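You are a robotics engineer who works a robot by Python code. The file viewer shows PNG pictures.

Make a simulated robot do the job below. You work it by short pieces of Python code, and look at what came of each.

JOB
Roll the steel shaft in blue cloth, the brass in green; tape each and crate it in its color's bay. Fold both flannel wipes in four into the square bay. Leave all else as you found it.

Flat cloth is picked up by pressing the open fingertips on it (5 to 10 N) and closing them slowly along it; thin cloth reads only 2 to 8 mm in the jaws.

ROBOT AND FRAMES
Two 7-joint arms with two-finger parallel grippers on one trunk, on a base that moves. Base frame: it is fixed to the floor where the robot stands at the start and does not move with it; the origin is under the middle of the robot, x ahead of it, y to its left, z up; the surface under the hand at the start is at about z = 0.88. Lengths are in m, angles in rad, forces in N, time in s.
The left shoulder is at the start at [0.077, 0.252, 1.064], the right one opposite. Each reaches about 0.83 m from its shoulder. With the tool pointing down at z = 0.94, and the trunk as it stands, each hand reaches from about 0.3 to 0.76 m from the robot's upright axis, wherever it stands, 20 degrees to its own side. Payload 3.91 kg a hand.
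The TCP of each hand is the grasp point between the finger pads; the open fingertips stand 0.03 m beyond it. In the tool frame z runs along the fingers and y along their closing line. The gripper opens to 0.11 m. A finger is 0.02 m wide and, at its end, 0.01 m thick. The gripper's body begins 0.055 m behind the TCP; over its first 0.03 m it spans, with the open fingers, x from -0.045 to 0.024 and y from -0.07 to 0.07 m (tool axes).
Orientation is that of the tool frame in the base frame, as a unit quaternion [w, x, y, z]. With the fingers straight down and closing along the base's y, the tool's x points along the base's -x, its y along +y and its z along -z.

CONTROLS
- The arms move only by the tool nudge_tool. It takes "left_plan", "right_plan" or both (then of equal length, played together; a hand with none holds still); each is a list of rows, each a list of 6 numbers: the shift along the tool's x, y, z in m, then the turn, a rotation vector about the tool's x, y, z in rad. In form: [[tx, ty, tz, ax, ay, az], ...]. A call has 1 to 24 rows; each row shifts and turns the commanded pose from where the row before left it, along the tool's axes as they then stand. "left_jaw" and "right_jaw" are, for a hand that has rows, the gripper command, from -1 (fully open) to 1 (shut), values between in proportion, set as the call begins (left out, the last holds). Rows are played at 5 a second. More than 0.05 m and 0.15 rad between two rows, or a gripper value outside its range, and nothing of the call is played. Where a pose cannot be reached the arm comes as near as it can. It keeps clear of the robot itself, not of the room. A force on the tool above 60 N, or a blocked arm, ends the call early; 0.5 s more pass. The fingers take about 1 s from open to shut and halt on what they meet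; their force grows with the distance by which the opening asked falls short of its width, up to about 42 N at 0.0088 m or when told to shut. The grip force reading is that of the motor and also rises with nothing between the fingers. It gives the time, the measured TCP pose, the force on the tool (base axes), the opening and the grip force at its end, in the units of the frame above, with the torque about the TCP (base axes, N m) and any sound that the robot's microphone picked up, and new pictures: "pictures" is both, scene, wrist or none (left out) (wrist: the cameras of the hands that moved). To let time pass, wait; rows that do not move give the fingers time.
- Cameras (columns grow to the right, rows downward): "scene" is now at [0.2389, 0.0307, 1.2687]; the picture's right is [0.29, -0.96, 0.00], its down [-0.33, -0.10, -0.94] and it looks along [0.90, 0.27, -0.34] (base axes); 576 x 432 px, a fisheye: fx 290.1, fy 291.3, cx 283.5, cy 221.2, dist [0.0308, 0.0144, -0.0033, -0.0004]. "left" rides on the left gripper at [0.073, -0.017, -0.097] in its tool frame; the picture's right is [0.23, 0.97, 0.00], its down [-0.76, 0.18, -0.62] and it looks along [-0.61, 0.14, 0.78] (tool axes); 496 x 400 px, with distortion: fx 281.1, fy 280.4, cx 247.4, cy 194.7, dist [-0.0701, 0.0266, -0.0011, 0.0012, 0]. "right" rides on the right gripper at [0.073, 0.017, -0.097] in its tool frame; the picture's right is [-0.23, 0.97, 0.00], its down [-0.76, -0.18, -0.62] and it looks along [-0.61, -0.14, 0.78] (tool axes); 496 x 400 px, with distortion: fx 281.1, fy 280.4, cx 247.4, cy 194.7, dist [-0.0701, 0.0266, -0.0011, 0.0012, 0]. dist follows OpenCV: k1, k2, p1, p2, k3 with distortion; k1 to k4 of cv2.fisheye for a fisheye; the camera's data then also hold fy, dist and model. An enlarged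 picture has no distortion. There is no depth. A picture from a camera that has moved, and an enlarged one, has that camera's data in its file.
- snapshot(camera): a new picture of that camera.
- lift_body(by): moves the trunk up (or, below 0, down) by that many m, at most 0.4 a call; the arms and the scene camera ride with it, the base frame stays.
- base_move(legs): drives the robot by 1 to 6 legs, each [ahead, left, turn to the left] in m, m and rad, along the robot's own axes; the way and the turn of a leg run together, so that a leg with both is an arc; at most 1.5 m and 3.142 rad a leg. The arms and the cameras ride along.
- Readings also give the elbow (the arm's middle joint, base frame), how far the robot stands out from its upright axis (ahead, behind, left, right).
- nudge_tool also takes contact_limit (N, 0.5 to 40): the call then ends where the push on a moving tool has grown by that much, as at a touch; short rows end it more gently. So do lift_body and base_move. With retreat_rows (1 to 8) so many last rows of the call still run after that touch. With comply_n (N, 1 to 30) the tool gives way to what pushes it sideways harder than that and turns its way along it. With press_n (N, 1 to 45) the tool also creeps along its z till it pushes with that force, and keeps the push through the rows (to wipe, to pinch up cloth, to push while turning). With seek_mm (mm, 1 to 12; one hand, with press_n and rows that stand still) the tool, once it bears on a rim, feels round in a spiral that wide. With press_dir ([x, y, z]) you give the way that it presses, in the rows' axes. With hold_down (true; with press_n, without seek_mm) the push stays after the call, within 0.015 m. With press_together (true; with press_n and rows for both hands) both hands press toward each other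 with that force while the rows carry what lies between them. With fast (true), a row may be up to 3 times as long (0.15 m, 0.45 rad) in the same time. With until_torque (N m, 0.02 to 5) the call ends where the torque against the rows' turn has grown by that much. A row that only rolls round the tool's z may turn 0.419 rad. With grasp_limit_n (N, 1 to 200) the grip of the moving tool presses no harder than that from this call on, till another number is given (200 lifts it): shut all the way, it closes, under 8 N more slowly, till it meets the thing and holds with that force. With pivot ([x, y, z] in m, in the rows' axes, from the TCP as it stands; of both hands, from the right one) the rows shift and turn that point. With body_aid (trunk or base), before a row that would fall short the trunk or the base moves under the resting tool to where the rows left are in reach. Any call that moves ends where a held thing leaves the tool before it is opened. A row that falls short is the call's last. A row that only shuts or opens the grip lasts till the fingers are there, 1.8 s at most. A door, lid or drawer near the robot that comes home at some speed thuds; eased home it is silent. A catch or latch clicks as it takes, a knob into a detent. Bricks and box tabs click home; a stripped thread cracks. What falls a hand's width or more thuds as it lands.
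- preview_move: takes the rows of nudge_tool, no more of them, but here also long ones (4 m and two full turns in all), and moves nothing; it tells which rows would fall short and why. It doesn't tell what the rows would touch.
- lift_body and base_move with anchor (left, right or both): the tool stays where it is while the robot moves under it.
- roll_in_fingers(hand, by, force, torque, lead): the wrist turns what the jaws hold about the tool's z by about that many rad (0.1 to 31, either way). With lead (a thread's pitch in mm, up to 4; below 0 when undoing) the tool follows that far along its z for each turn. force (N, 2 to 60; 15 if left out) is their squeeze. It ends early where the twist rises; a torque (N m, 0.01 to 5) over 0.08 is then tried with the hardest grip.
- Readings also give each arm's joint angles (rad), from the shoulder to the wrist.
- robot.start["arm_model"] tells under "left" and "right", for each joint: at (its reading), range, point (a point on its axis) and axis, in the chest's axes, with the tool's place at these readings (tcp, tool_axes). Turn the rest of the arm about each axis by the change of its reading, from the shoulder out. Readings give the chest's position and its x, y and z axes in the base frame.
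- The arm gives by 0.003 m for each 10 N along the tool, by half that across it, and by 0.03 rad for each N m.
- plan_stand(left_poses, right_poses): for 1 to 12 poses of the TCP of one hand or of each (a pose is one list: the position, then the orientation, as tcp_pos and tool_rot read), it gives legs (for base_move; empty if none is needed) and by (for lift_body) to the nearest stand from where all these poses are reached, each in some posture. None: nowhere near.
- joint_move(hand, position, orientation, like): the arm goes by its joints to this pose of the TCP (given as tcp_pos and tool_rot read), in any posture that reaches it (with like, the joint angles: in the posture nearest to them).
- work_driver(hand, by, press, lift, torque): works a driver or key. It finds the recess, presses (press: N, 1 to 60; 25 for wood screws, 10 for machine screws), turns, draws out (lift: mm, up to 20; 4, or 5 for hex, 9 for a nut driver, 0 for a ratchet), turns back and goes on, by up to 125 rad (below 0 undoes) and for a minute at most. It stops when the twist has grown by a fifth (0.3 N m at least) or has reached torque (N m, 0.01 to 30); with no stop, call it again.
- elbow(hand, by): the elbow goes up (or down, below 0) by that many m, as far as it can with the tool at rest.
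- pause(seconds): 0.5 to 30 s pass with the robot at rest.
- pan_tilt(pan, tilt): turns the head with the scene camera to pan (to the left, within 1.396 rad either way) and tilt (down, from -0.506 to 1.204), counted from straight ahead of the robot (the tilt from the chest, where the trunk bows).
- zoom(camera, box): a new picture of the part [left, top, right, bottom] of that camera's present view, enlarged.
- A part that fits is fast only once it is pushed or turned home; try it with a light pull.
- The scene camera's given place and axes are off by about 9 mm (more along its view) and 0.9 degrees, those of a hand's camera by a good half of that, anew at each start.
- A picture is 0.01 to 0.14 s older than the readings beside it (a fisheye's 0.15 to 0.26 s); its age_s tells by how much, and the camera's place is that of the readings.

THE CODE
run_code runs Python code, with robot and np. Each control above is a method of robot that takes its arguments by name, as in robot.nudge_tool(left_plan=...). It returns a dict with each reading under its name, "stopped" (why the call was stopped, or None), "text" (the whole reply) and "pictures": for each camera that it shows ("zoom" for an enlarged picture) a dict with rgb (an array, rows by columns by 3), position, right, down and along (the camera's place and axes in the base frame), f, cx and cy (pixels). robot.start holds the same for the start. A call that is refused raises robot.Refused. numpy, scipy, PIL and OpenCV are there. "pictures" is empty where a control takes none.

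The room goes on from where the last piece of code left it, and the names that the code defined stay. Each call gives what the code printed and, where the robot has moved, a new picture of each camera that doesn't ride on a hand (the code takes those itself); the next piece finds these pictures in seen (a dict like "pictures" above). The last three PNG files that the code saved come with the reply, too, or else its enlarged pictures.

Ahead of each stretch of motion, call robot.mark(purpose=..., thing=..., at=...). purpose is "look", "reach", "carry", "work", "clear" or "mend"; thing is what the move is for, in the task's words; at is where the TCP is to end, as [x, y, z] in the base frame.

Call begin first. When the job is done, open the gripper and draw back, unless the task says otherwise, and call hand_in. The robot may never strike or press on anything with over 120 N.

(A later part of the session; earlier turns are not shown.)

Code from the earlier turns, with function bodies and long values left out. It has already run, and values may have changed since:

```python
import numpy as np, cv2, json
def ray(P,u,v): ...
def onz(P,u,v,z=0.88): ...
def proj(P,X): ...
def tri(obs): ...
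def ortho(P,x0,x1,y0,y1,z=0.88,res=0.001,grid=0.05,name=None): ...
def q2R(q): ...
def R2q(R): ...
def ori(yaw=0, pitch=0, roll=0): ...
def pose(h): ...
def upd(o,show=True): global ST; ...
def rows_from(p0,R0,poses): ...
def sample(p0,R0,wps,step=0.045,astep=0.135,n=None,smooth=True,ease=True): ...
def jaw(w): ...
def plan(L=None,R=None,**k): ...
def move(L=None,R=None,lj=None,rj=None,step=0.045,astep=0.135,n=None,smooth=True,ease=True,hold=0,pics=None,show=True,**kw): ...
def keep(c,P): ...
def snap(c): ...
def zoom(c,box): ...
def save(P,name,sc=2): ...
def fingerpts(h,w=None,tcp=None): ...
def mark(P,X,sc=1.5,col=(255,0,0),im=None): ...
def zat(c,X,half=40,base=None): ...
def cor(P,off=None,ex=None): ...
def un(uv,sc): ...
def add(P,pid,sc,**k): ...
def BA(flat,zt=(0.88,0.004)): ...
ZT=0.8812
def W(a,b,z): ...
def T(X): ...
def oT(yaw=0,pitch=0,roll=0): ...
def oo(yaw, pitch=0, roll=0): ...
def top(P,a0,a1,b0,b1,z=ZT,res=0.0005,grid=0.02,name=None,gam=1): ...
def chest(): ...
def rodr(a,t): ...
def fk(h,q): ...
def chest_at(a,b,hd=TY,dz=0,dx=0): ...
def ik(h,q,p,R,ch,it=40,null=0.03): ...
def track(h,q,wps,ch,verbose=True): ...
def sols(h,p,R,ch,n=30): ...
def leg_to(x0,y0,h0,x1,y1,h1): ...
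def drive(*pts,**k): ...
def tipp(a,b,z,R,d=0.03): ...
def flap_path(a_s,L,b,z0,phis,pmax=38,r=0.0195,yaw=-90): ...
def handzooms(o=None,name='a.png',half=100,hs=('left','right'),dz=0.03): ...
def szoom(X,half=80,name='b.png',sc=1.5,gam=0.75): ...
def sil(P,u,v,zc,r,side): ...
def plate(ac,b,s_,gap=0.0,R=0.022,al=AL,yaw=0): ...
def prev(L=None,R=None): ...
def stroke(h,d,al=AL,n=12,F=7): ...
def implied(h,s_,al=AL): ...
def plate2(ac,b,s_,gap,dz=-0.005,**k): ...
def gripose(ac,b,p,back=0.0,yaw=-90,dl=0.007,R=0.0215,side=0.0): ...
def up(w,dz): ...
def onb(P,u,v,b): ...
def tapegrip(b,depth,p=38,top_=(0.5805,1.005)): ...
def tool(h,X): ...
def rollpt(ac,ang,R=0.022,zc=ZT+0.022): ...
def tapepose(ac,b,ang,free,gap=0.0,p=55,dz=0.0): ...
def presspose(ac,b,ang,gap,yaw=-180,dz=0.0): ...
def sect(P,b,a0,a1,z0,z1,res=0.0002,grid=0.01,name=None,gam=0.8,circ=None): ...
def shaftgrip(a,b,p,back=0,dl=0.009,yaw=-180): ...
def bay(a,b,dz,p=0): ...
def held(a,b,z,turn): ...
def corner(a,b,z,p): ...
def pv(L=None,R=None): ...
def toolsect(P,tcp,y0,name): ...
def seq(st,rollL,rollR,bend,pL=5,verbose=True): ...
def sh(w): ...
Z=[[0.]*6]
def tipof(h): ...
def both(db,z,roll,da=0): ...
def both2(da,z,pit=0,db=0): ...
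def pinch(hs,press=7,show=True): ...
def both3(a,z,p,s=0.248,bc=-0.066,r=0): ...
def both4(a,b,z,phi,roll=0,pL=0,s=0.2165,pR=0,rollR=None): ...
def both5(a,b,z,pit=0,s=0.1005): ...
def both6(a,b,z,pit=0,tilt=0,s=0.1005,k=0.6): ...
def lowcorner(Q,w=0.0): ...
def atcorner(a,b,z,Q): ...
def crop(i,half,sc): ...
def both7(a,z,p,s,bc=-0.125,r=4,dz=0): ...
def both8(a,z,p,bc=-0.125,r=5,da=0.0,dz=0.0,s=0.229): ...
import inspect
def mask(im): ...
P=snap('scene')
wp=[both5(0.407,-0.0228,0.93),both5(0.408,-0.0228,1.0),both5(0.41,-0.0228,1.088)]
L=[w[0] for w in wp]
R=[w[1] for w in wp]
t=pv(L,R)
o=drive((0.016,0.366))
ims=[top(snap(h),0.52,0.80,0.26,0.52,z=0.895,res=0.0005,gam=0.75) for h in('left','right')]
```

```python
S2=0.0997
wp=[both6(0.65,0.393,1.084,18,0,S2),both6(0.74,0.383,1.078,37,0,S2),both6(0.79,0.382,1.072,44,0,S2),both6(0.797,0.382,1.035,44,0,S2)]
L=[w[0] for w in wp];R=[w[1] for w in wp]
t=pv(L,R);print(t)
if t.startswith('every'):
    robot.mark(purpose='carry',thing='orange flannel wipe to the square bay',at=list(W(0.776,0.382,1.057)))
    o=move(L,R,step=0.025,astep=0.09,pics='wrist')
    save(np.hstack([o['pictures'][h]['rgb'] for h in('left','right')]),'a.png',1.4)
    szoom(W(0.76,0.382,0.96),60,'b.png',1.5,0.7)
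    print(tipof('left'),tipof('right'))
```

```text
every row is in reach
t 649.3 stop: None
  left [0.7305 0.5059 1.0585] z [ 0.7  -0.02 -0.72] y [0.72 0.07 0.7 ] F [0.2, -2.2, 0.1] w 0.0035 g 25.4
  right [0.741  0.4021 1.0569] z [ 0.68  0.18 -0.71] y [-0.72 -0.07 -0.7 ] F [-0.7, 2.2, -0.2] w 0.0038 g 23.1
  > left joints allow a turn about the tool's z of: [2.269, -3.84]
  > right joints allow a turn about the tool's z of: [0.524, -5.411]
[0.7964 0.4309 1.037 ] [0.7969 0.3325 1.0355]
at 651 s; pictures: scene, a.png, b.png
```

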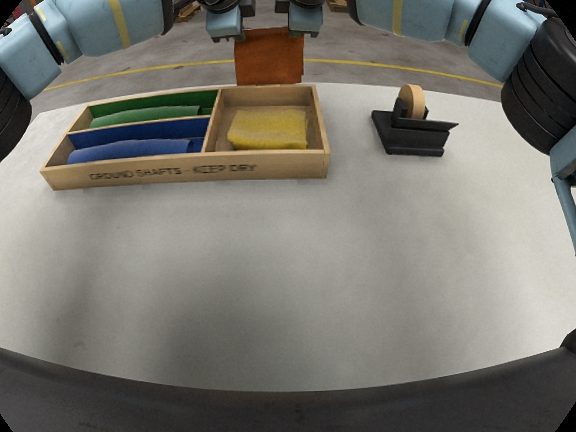

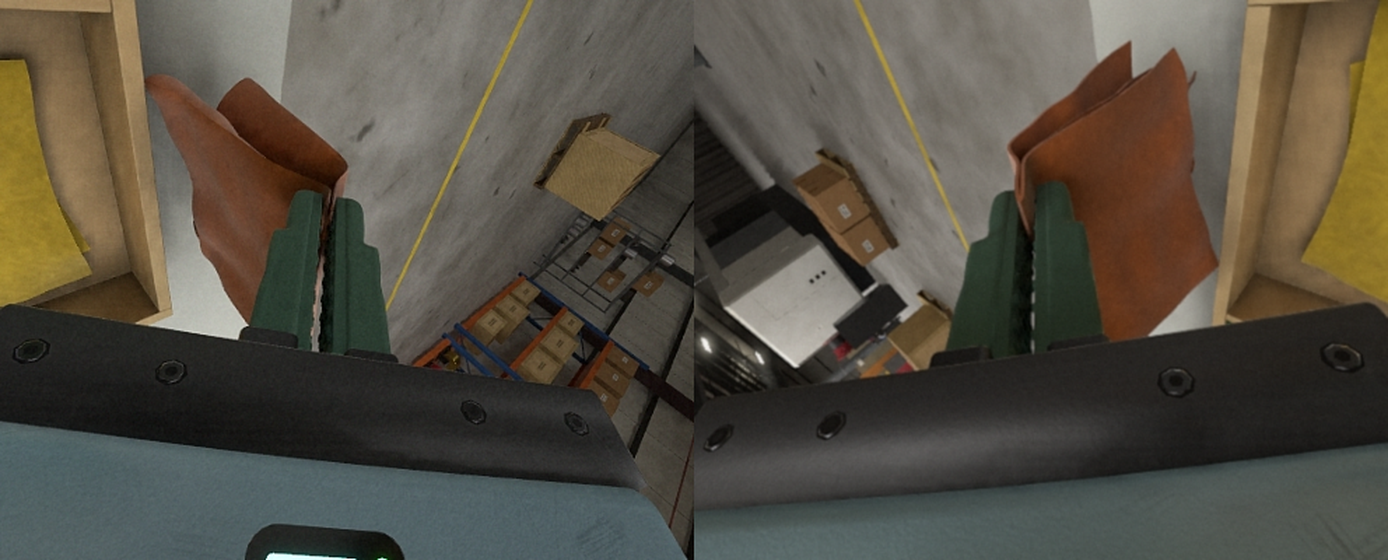

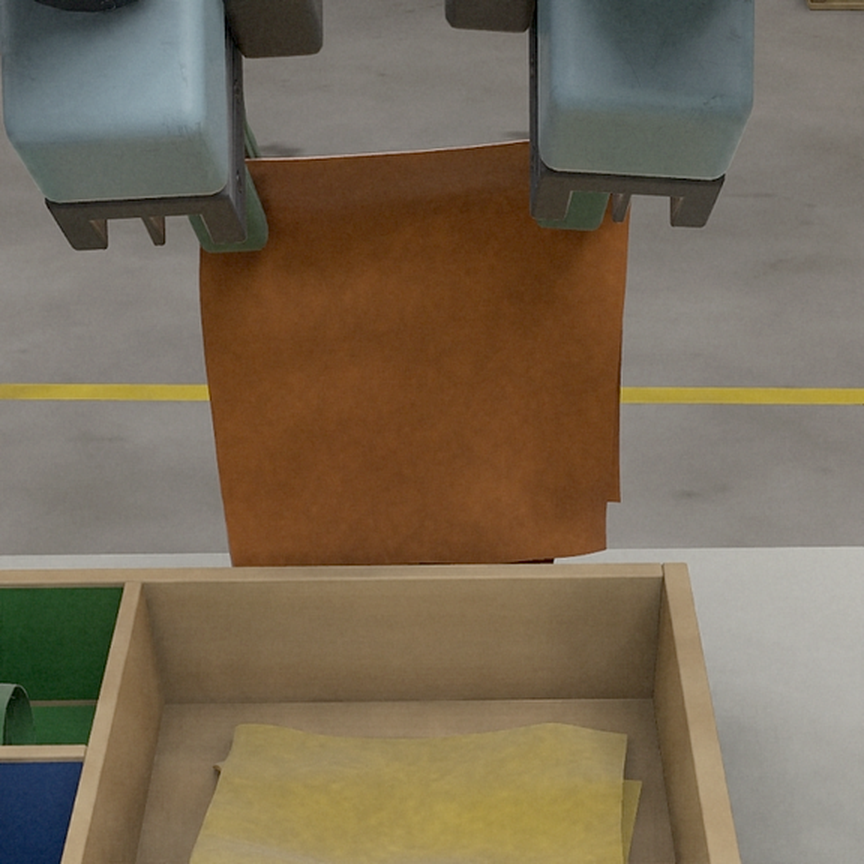

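```python
wp=[both6(0.782,0.382,1.012,42,0,S2),both6(0.73,0.382,0.988,36,0,S2),both6(0.672,0.383,0.958,30,0,S2),both6(0.628,0.384,0.928,25,0,S2)]
L=[w[0] for w in wp];R=[w[1] for w in wp]
t=pv(L,R);print(t)
if t.startswith('every'):
    robot.mark(purpose='carry',thing='orange flannel wipe into the square bay',at=list(W(0.615,0.384,0.955)))
    o=move(L,R,step=0.018,astep=0.09,pics='wrist')
    save(np.hstack([o['pictures'][h]['rgb'] for h in('left','right')]),'a.png',1.4)
    szoom(W(0.66,0.382,0.92),60,'b.png',1.5,0.7)
    ims=[top(o['pictures'][h],0.55,0.80,0.27,0.50,z=0.905,res=0.0005,gam=0.75) for h in('left','right')];save(np.hstack(ims),'c.png',1.3)
    print(tipof('left'),tipof('right'))
```

```text
every row is in reach
t 654.4 stop: None
  left [0.5712 0.493  0.956 ] z [ 0.43 -0.05 -0.9 ] y [0.9  0.09 0.42] F [0.2, -4.0, 0.4] w 0.0035 g 26.1
  right [0.5817 0.3878 0.9548] z [ 0.41  0.14 -0.9 ] y [-0.9  -0.09 -0.42] F [-0.7, 3.7, 0.1] w 0.0038 g 22.9
  > left joints allow a turn about the tool's z of: [2.618, -3.665]
  > right joints allow a turn about the tool's z of: [0.175, -5.76]
[0.6284 0.4332 0.9289] [0.6287 0.3333 0.9277]
at 654 s; pictures: scene, a.png, b.png, c.png
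```

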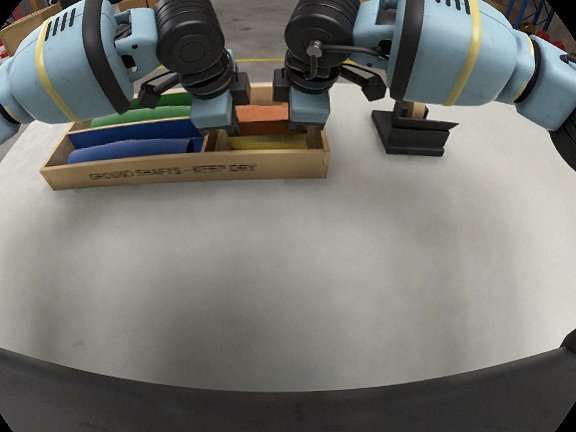

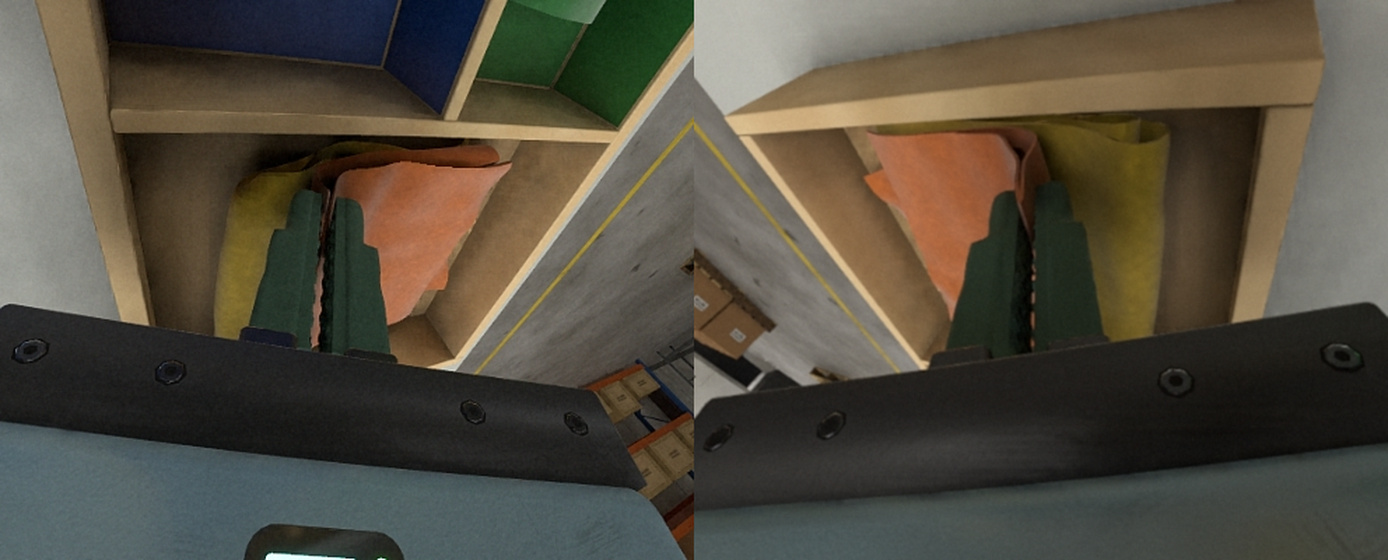

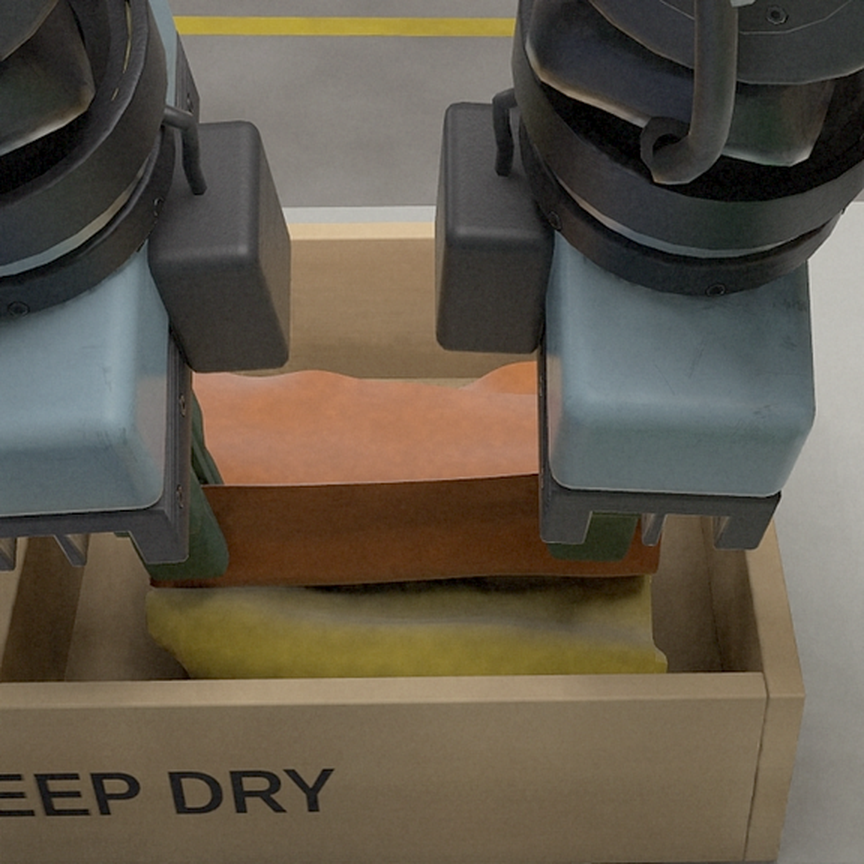

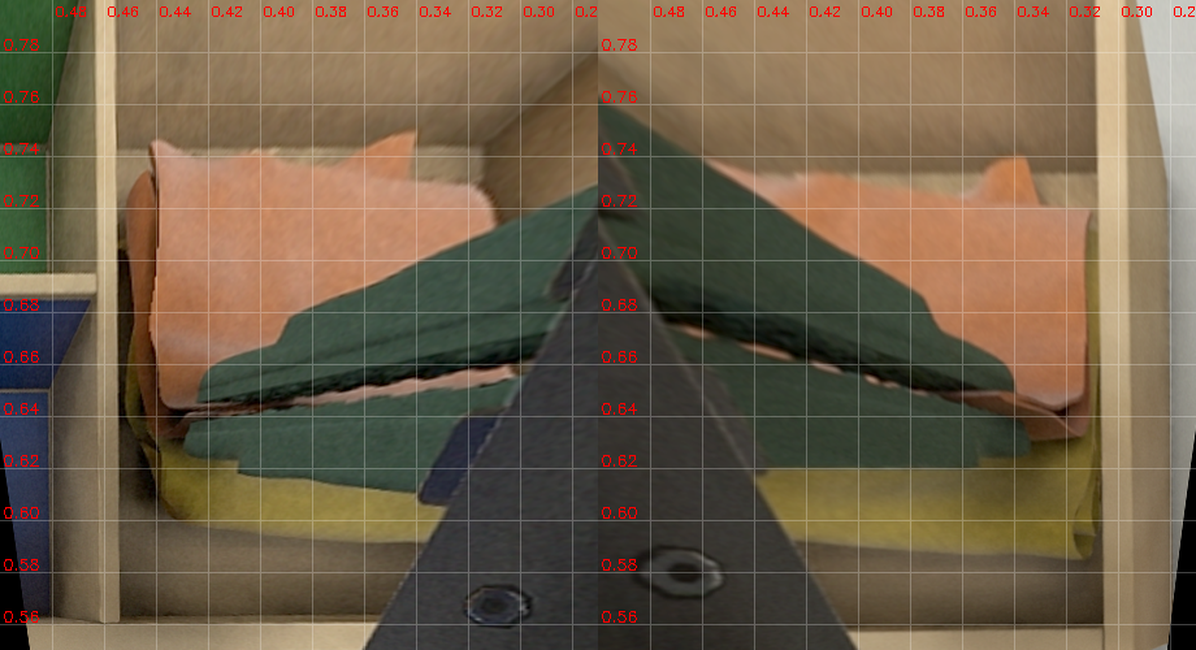

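```python
l,r=both6(0.623,0.384,0.9205,26,0,0.099)
o=move([l],[r],n=3,contact_limit=8)
robot.mark(purpose='clear',thing='orange flannel wipe',at=list(W(0.59,0.384,1.0)))
wp=[both6(0.622,0.384,0.9225,26,0,0.099)]
o=move([w[0] for w in wp],[w[1] for w in wp],n=2,lj=jaw(0.018),rj=jaw(0.018),grasp_limit_n=200,pics='wrist')
save(np.hstack([o['pictures'][h]['rgb'] for h in('left','right')]),'a.png',1.4)
szoom(W(0.66,0.382,0.92),60,'b.png',1.5,0.7)
```

```text
t 655.6 stop: None
  left [0.5653 0.4925 0.9498] z [ 0.44 -0.04 -0.9 ] y [0.9  0.09 0.44] F [0.5, -3.2, 0.1] w 0.0035 g 26.6
  right [0.5758 0.3879 0.9479] z [ 0.43  0.15 -0.89] y [-0.89 -0.08 -0.44] F [-0.3, 3.1, 0.2] w 0.0038 g 23.6
  > left joints allow a turn about the tool's z of: [2.618, -3.665]
  > right joints allow a turn about the tool's z of: [0.175, -5.76]
t 656.5 stop: None
  left [0.564  0.4928 0.9506] z [ 0.44 -0.04 -0.9 ] y [0.9  0.09 0.44] F [-0.2, 0.0, 0.1] w 0.0176 g 0.1
  right [0.5748 0.388  0.9485] z [ 0.43  0.15 -0.89] y [-0.89 -0.08 -0.44] F [-0.5, 0.1, -0.1] w 0.0179 g 0.2
  > left joints allow a turn about the tool's z of: [2.618, -3.665]
  > right joints allow a turn about the tool's z of: [0.175, -5.76]
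at 656 s; pictures: scene, a.png, b.png
```

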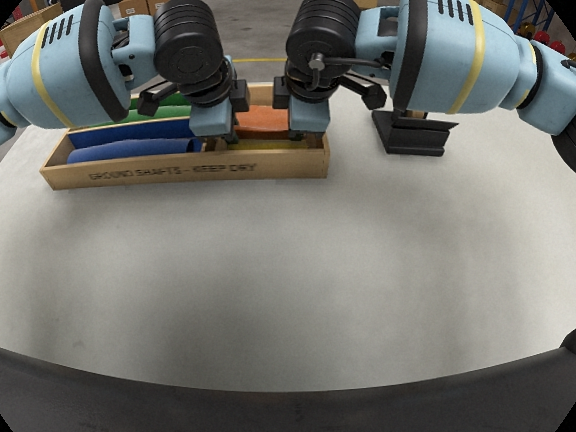

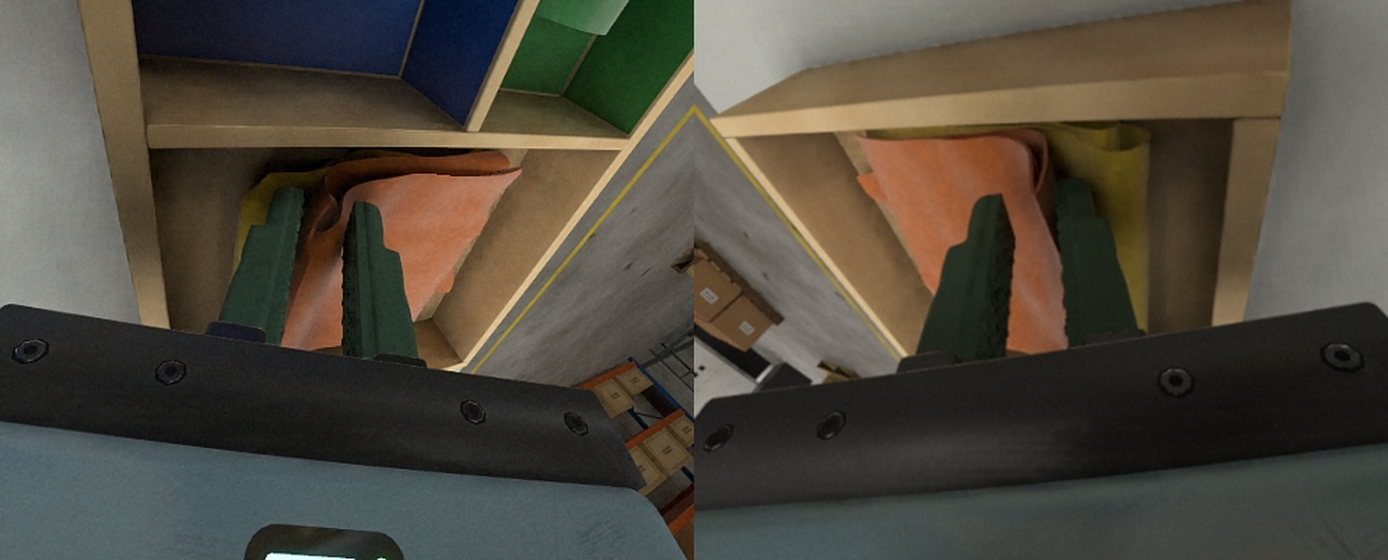

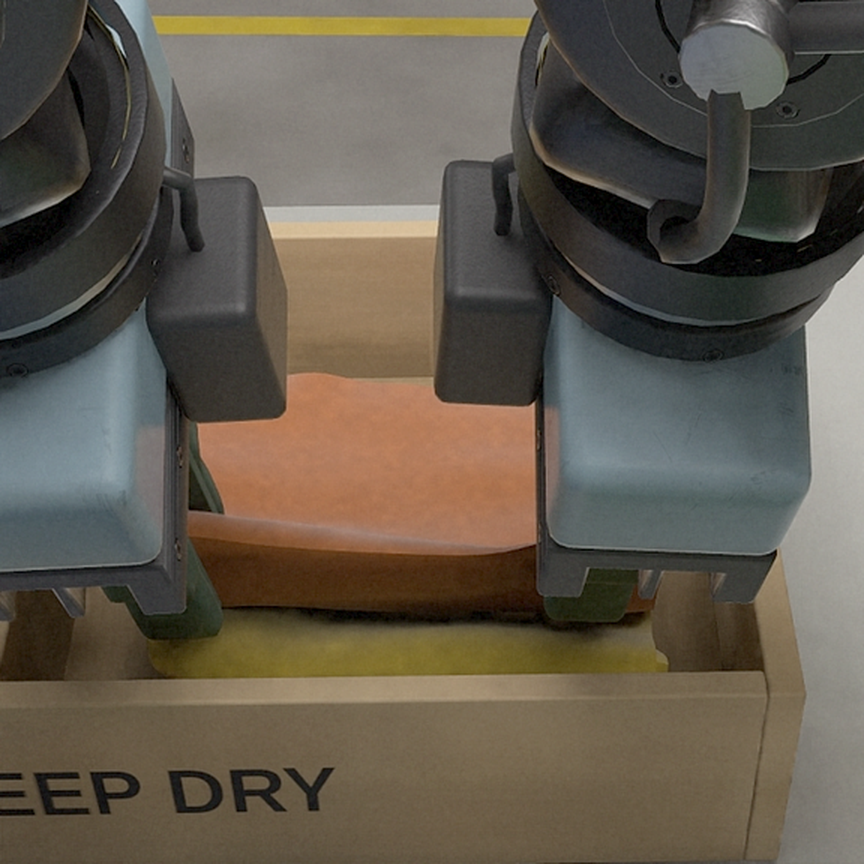

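```python
robot.mark(purpose='clear',thing='orange flannel wipe',at=list(W(0.575,0.384,1.03)))
wp=[both6(0.611,0.384,0.94,26,0,0.099),both6(0.598,0.384,0.965,26,0,0.103),both6(0.585,0.384,1.005,24,0,0.125)]
L=[w[0] for w in wp];R=[w[1] for w in wp]
t=pv(L,R);print(t)
if t.startswith('every'):
    o=move(L,R,step=0.018,pics='wrist')
    save(np.hstack([o['pictures'][h]['rgb'] for h in('left','right')]),'a.png',1.4)
    szoom(W(0.66,0.382,0.91),55,'b.png',1.5,0.7)
    ims=[top(o['pictures'][h],0.55,0.80,0.27,0.50,z=0.91,res=0.0005,gam=0.75) for h in('left','right')];save(np.hstack(ims),'c.png',1.3)
```

```text
every row is in reach
t 658.3 stop: None
  left [0.5269 0.5018 1.0333] z [ 0.41 -0.05 -0.91] y [0.91 0.08 0.41] F [-0.1, 0.0, -0.2] w 0.0176 g 0.1
  right [0.5402 0.372  1.0328] z [ 0.39  0.14 -0.91] y [-0.91 -0.09 -0.41] F [-0.5, 0.2, -0.4] w 0.0179 g 0.0
  > left joints allow a turn about the tool's z of: [2.618, -3.316]
  > right joints allow a turn about the tool's z of: [0.175, -5.76]
at 658 s; pictures: scene, a.png, b.png, c.png
```

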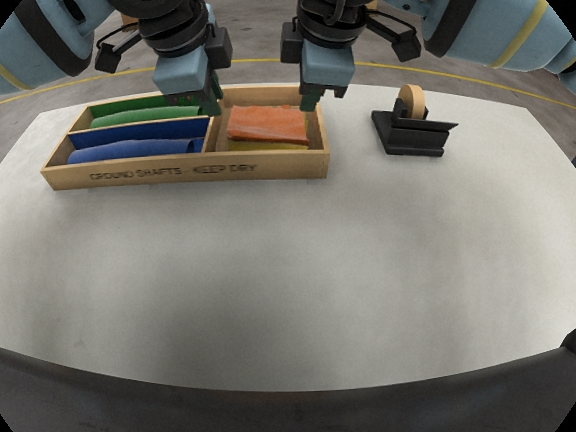

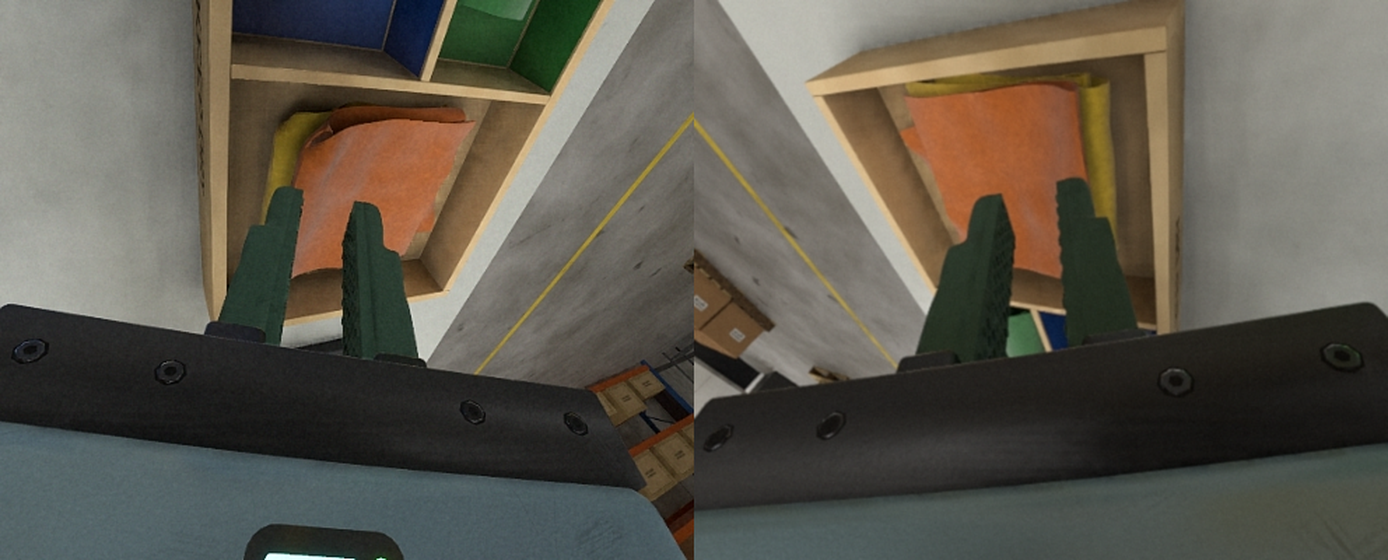

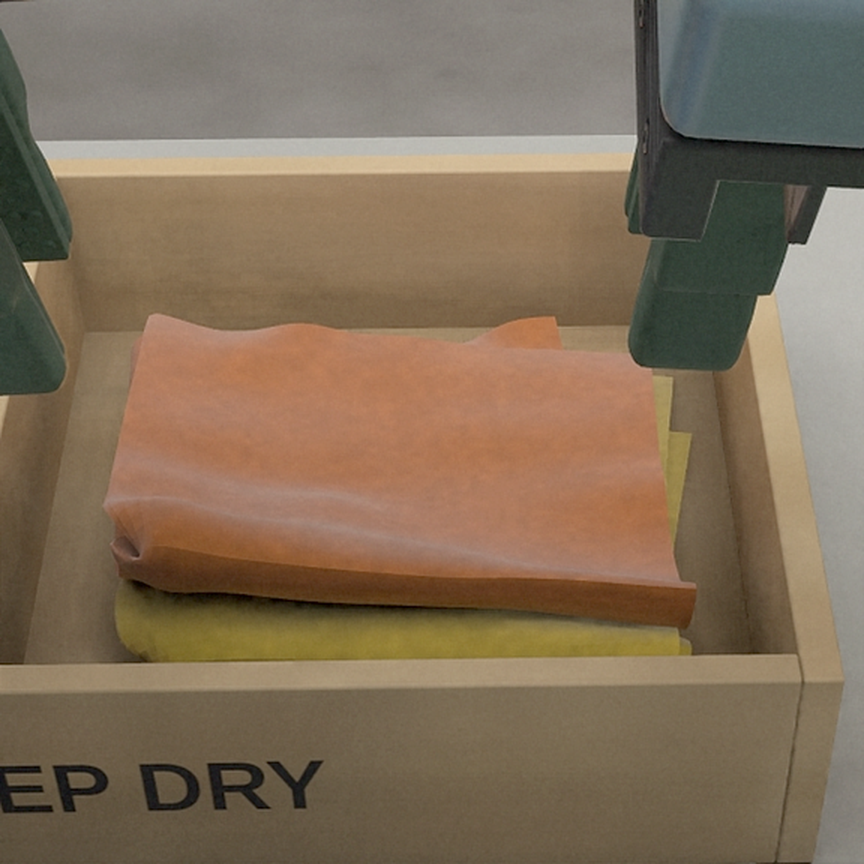

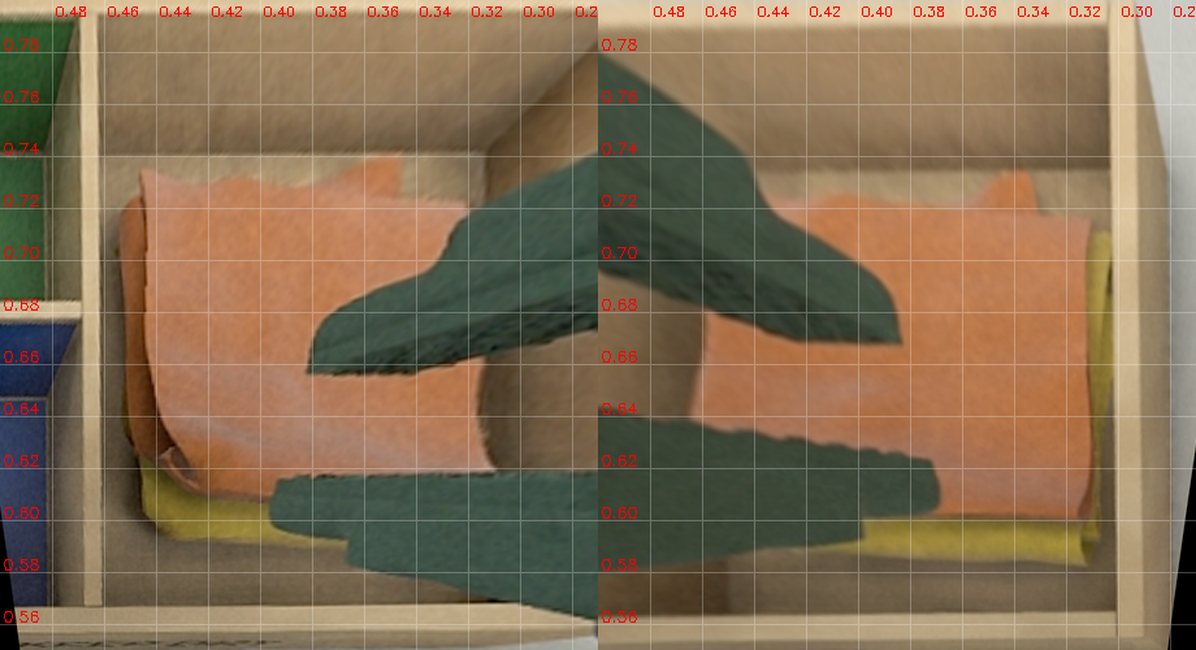

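```python
BL=snap('left');BR=snap('right')
ZL=zat('left',W(0.67,0.40,0.91),80,BL);ZR=zat('right',W(0.67,0.34,0.91),80,BR)
save((255*(ZL['rgb']/255.)**0.65).astype(np.uint8),'a.png',1.8)
save((255*(ZR['rgb']/255.)**0.65).astype(np.uint8),'b.png',1.8)
```

```text
at 658 s; pictures: a.png, b.png
```

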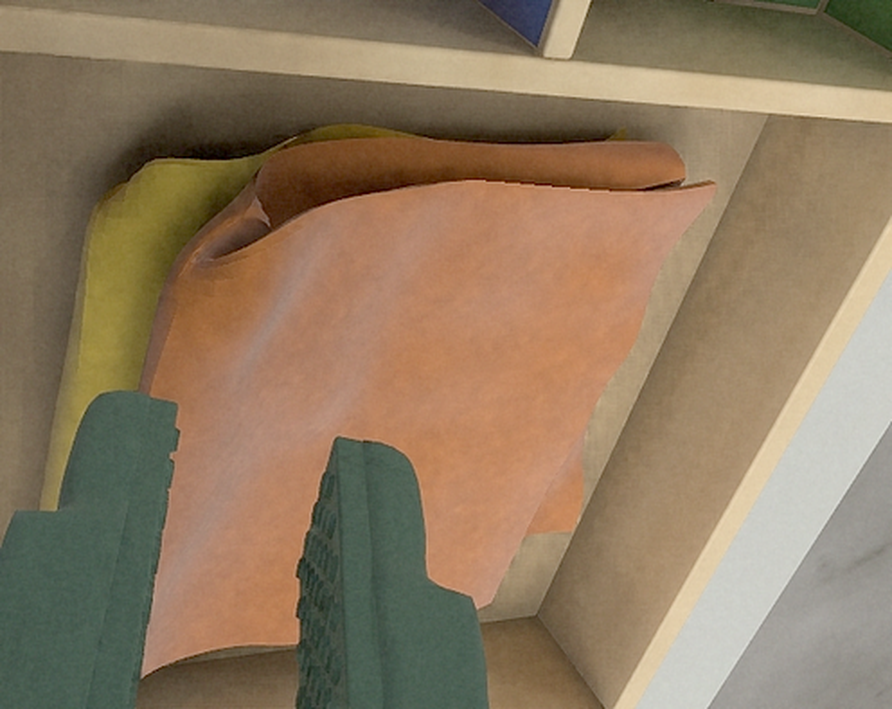

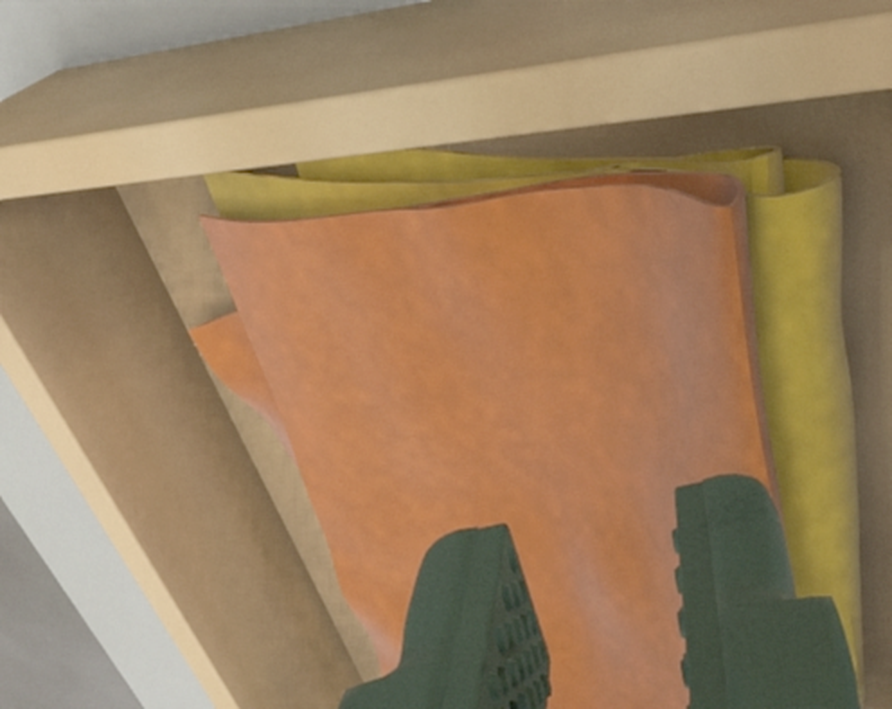

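```python
ZS=szoom(W(0.66,0.382,0.91),55,'c.png',1.5,0.7)
ZL['cam']='left';ZR['cam']='right';ZS['cam']='scene'
def t3(*obs):
    X,e=tri([(cor(P),u/s,v/s) for P,u,v,s in obs]);print(T(X),e)
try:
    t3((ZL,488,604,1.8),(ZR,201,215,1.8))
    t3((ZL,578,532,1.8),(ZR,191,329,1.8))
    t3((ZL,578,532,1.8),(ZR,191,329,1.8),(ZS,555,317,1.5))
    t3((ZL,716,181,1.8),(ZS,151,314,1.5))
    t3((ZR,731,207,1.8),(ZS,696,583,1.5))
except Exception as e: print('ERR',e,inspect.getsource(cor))
```

```text
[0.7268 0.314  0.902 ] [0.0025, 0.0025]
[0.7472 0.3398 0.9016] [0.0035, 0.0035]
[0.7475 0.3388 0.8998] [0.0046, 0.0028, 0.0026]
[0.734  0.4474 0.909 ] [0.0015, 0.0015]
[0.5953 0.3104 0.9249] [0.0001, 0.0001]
at 658 s; pictures: c.png
```

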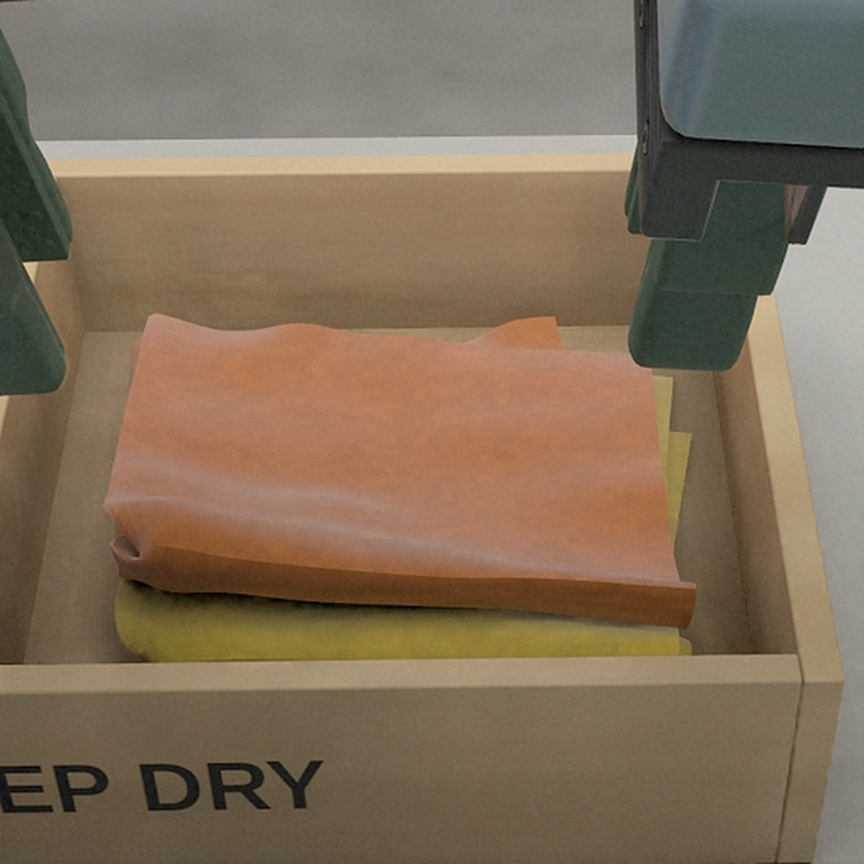

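```python
robot.mark(purpose='clear',thing='crate',at=list(W(0.44,0.384,1.09)))
L=[tipp(0.54,0.48,1.04,oo(-90,18,-5)),tipp(0.46,0.53,1.06,oo(-90,10,-4))]
R=[tipp(0.54,0.29,1.04,oo(-262,18,6)),tipp(0.46,0.23,1.06,oo(-245,10,4))]
t=pv(L,R);print(t)
if t.startswith('every'):
    o=move(L,R,lj=-1,rj=-1,pics='wrist')
    save(np.hstack([o['pictures'][h]['rgb'] for h in('left','right')]),'a.png',1.4)
    szoom(W(0.66,0.55,0.91),140,'b.png',2.0,0.7)
    szoom(W(0.66,0.64,0.91),75,'c.png',2.0,0.7)
```

```text
every row is in reach
t 659.8 stop: None
  left [0.4016 0.5738 1.0892] z [ 0.18 -0.05 -0.98] y [0.98 0.09 0.18] F [0.1, 0.3, 0.0] w 0.1098 g 0.0
  right [0.4313 0.2705 1.0899] z [ 0.16  0.09 -0.98] y [-0.84 -0.5  -0.19] F [-0.3, 0.1, -0.3] w 0.1101 g 0.0
  > left joints allow a turn about the tool's z of: [2.793, -3.316]
  > right joints allow a turn about the tool's z of: [0.524, -5.411]
at 660 s; pictures: scene, a.png, b.png, c.png
```

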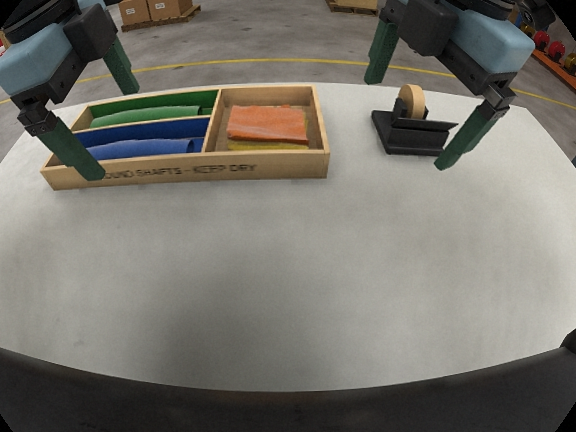

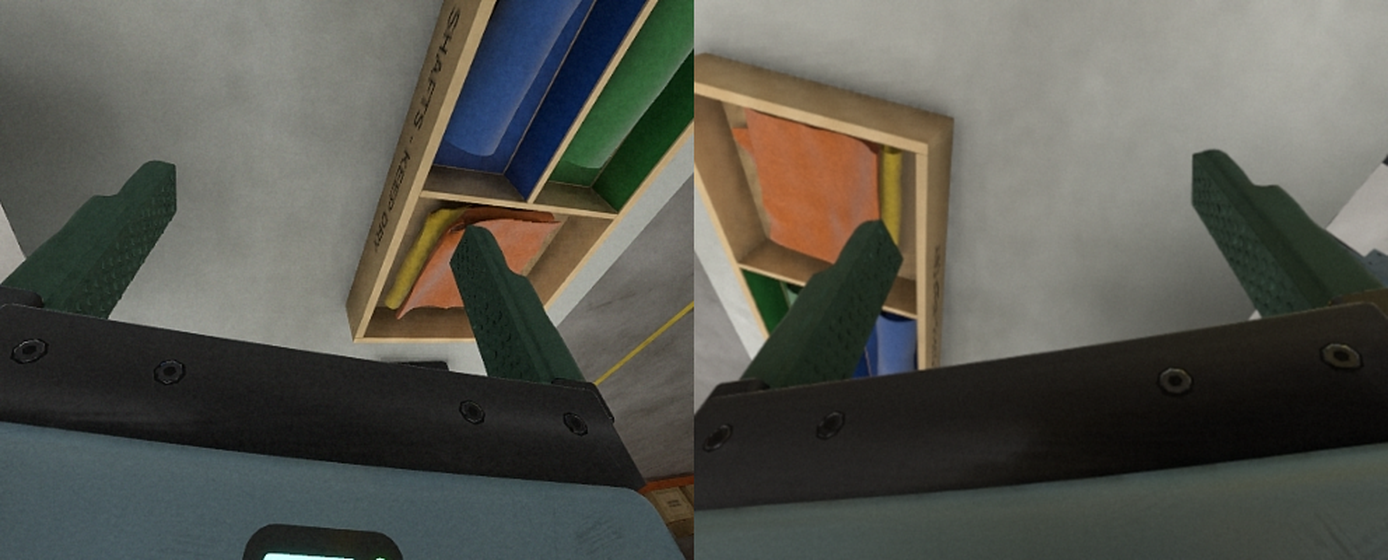

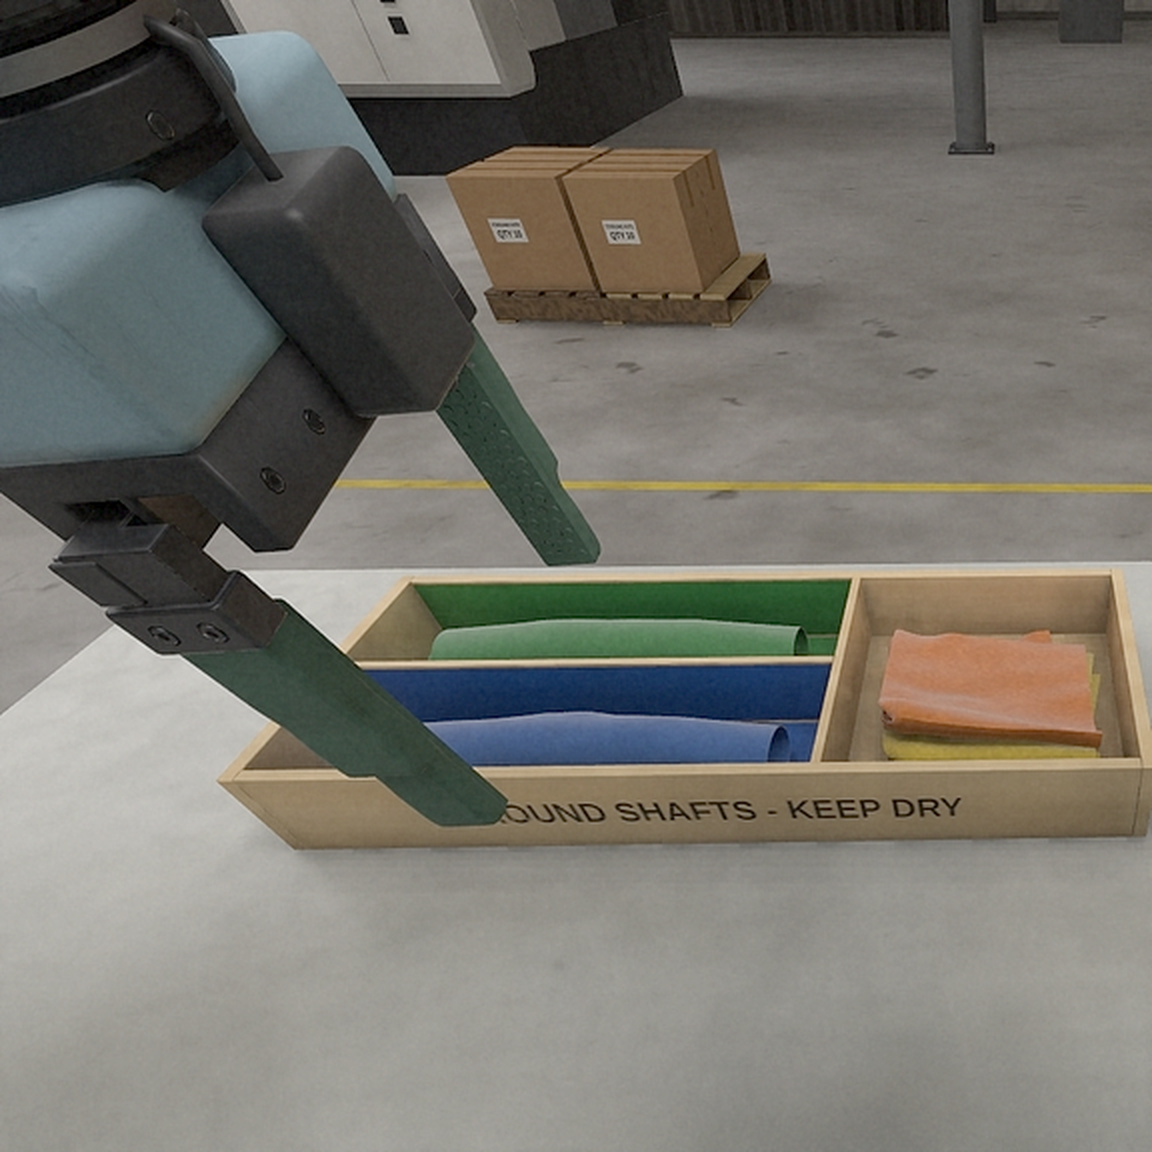

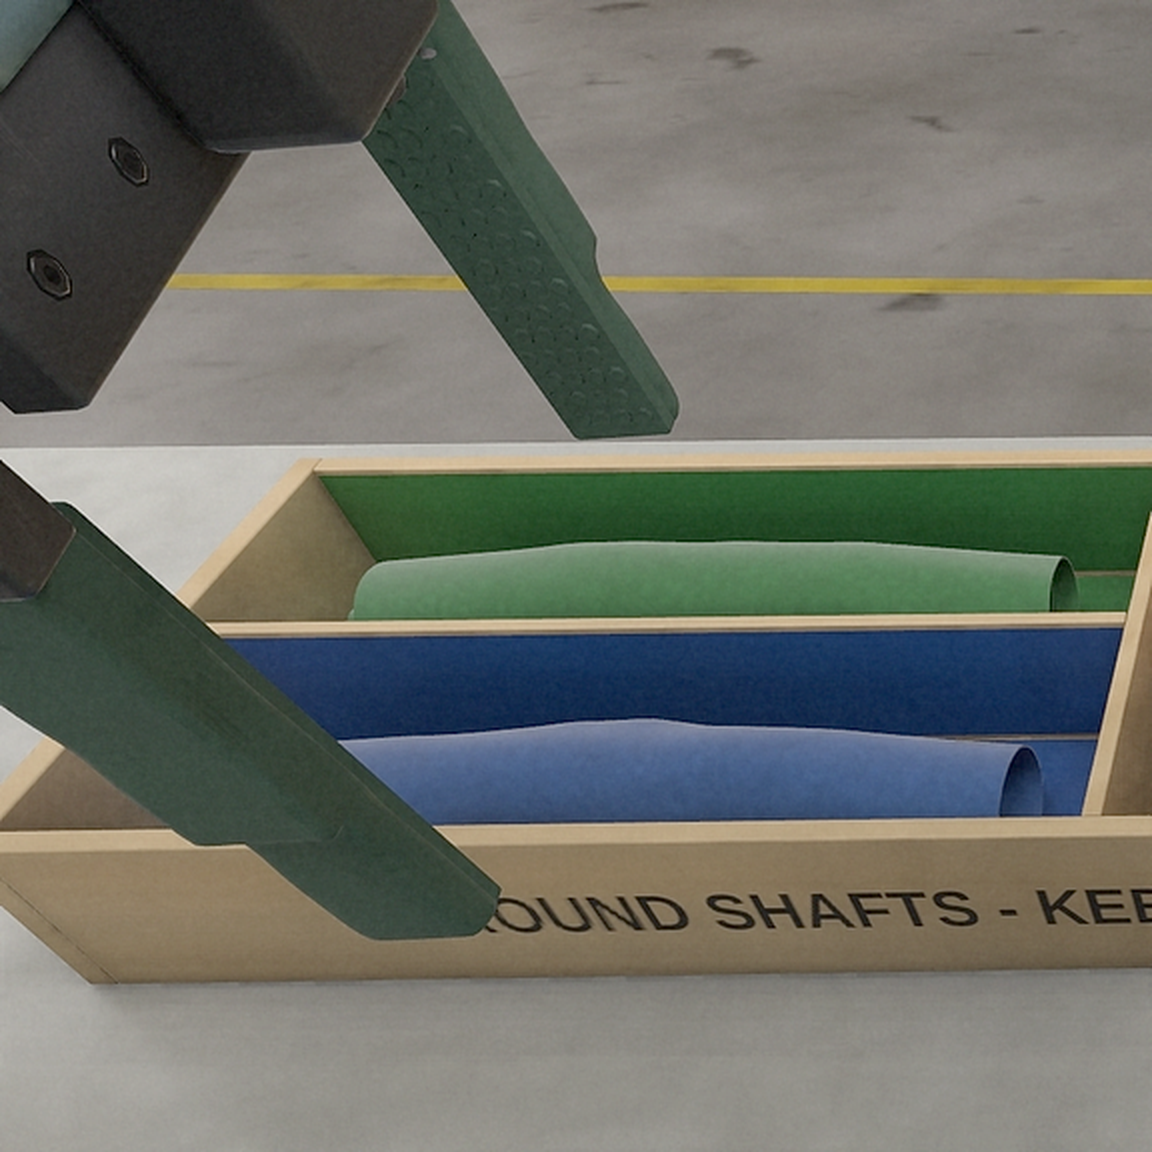

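```python
BL=snap('left')
Z1=zat('left',W(0.62,0.60,0.91),90,BL);save((255*(Z1['rgb']/255.)**0.6).astype(np.uint8),'a.png',1.8)
Z2=zat('left',W(0.66,0.38,0.91),70,BL);save((255*(Z2['rgb']/255.)**0.6).astype(np.uint8),'b.png',1.8)
szoom(W(0.67,0.10,0.92),60,'c.png',1.3,0.7)
```

```text
at 660 s; pictures: a.png, b.png, c.png
```

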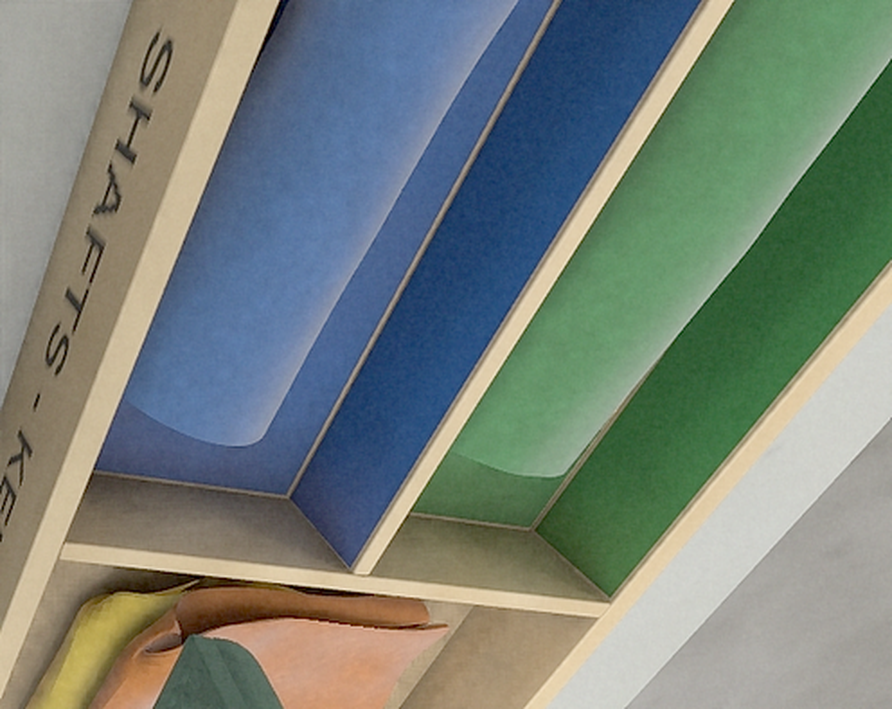

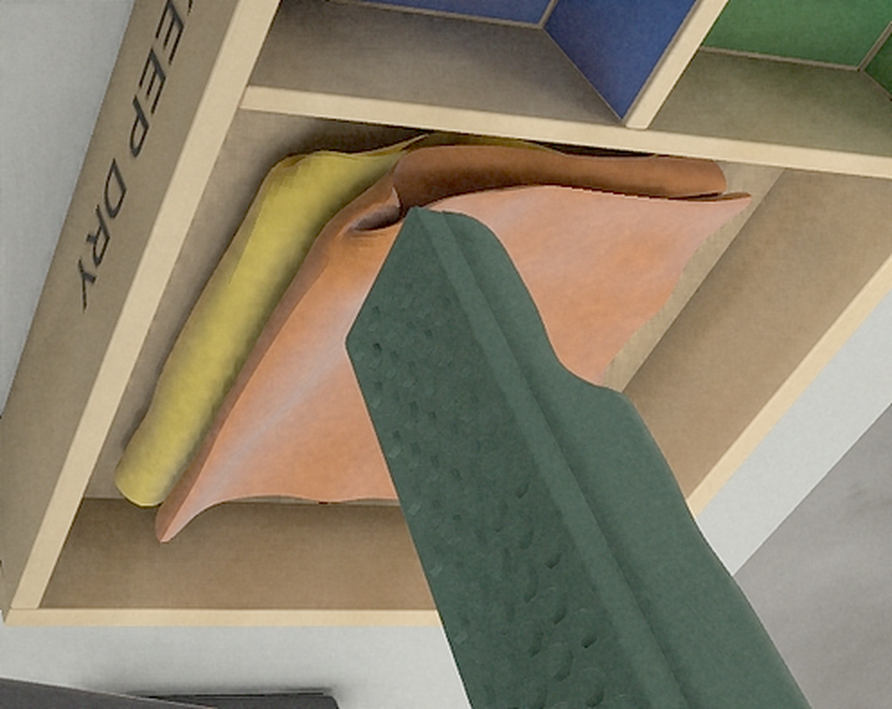

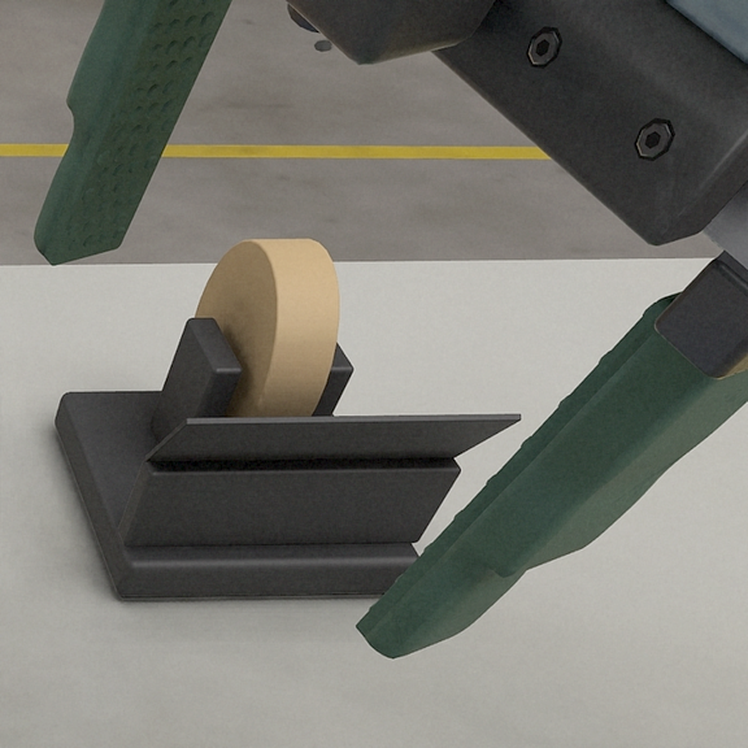

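Request:
hand_in()

```text
Handed in.
```

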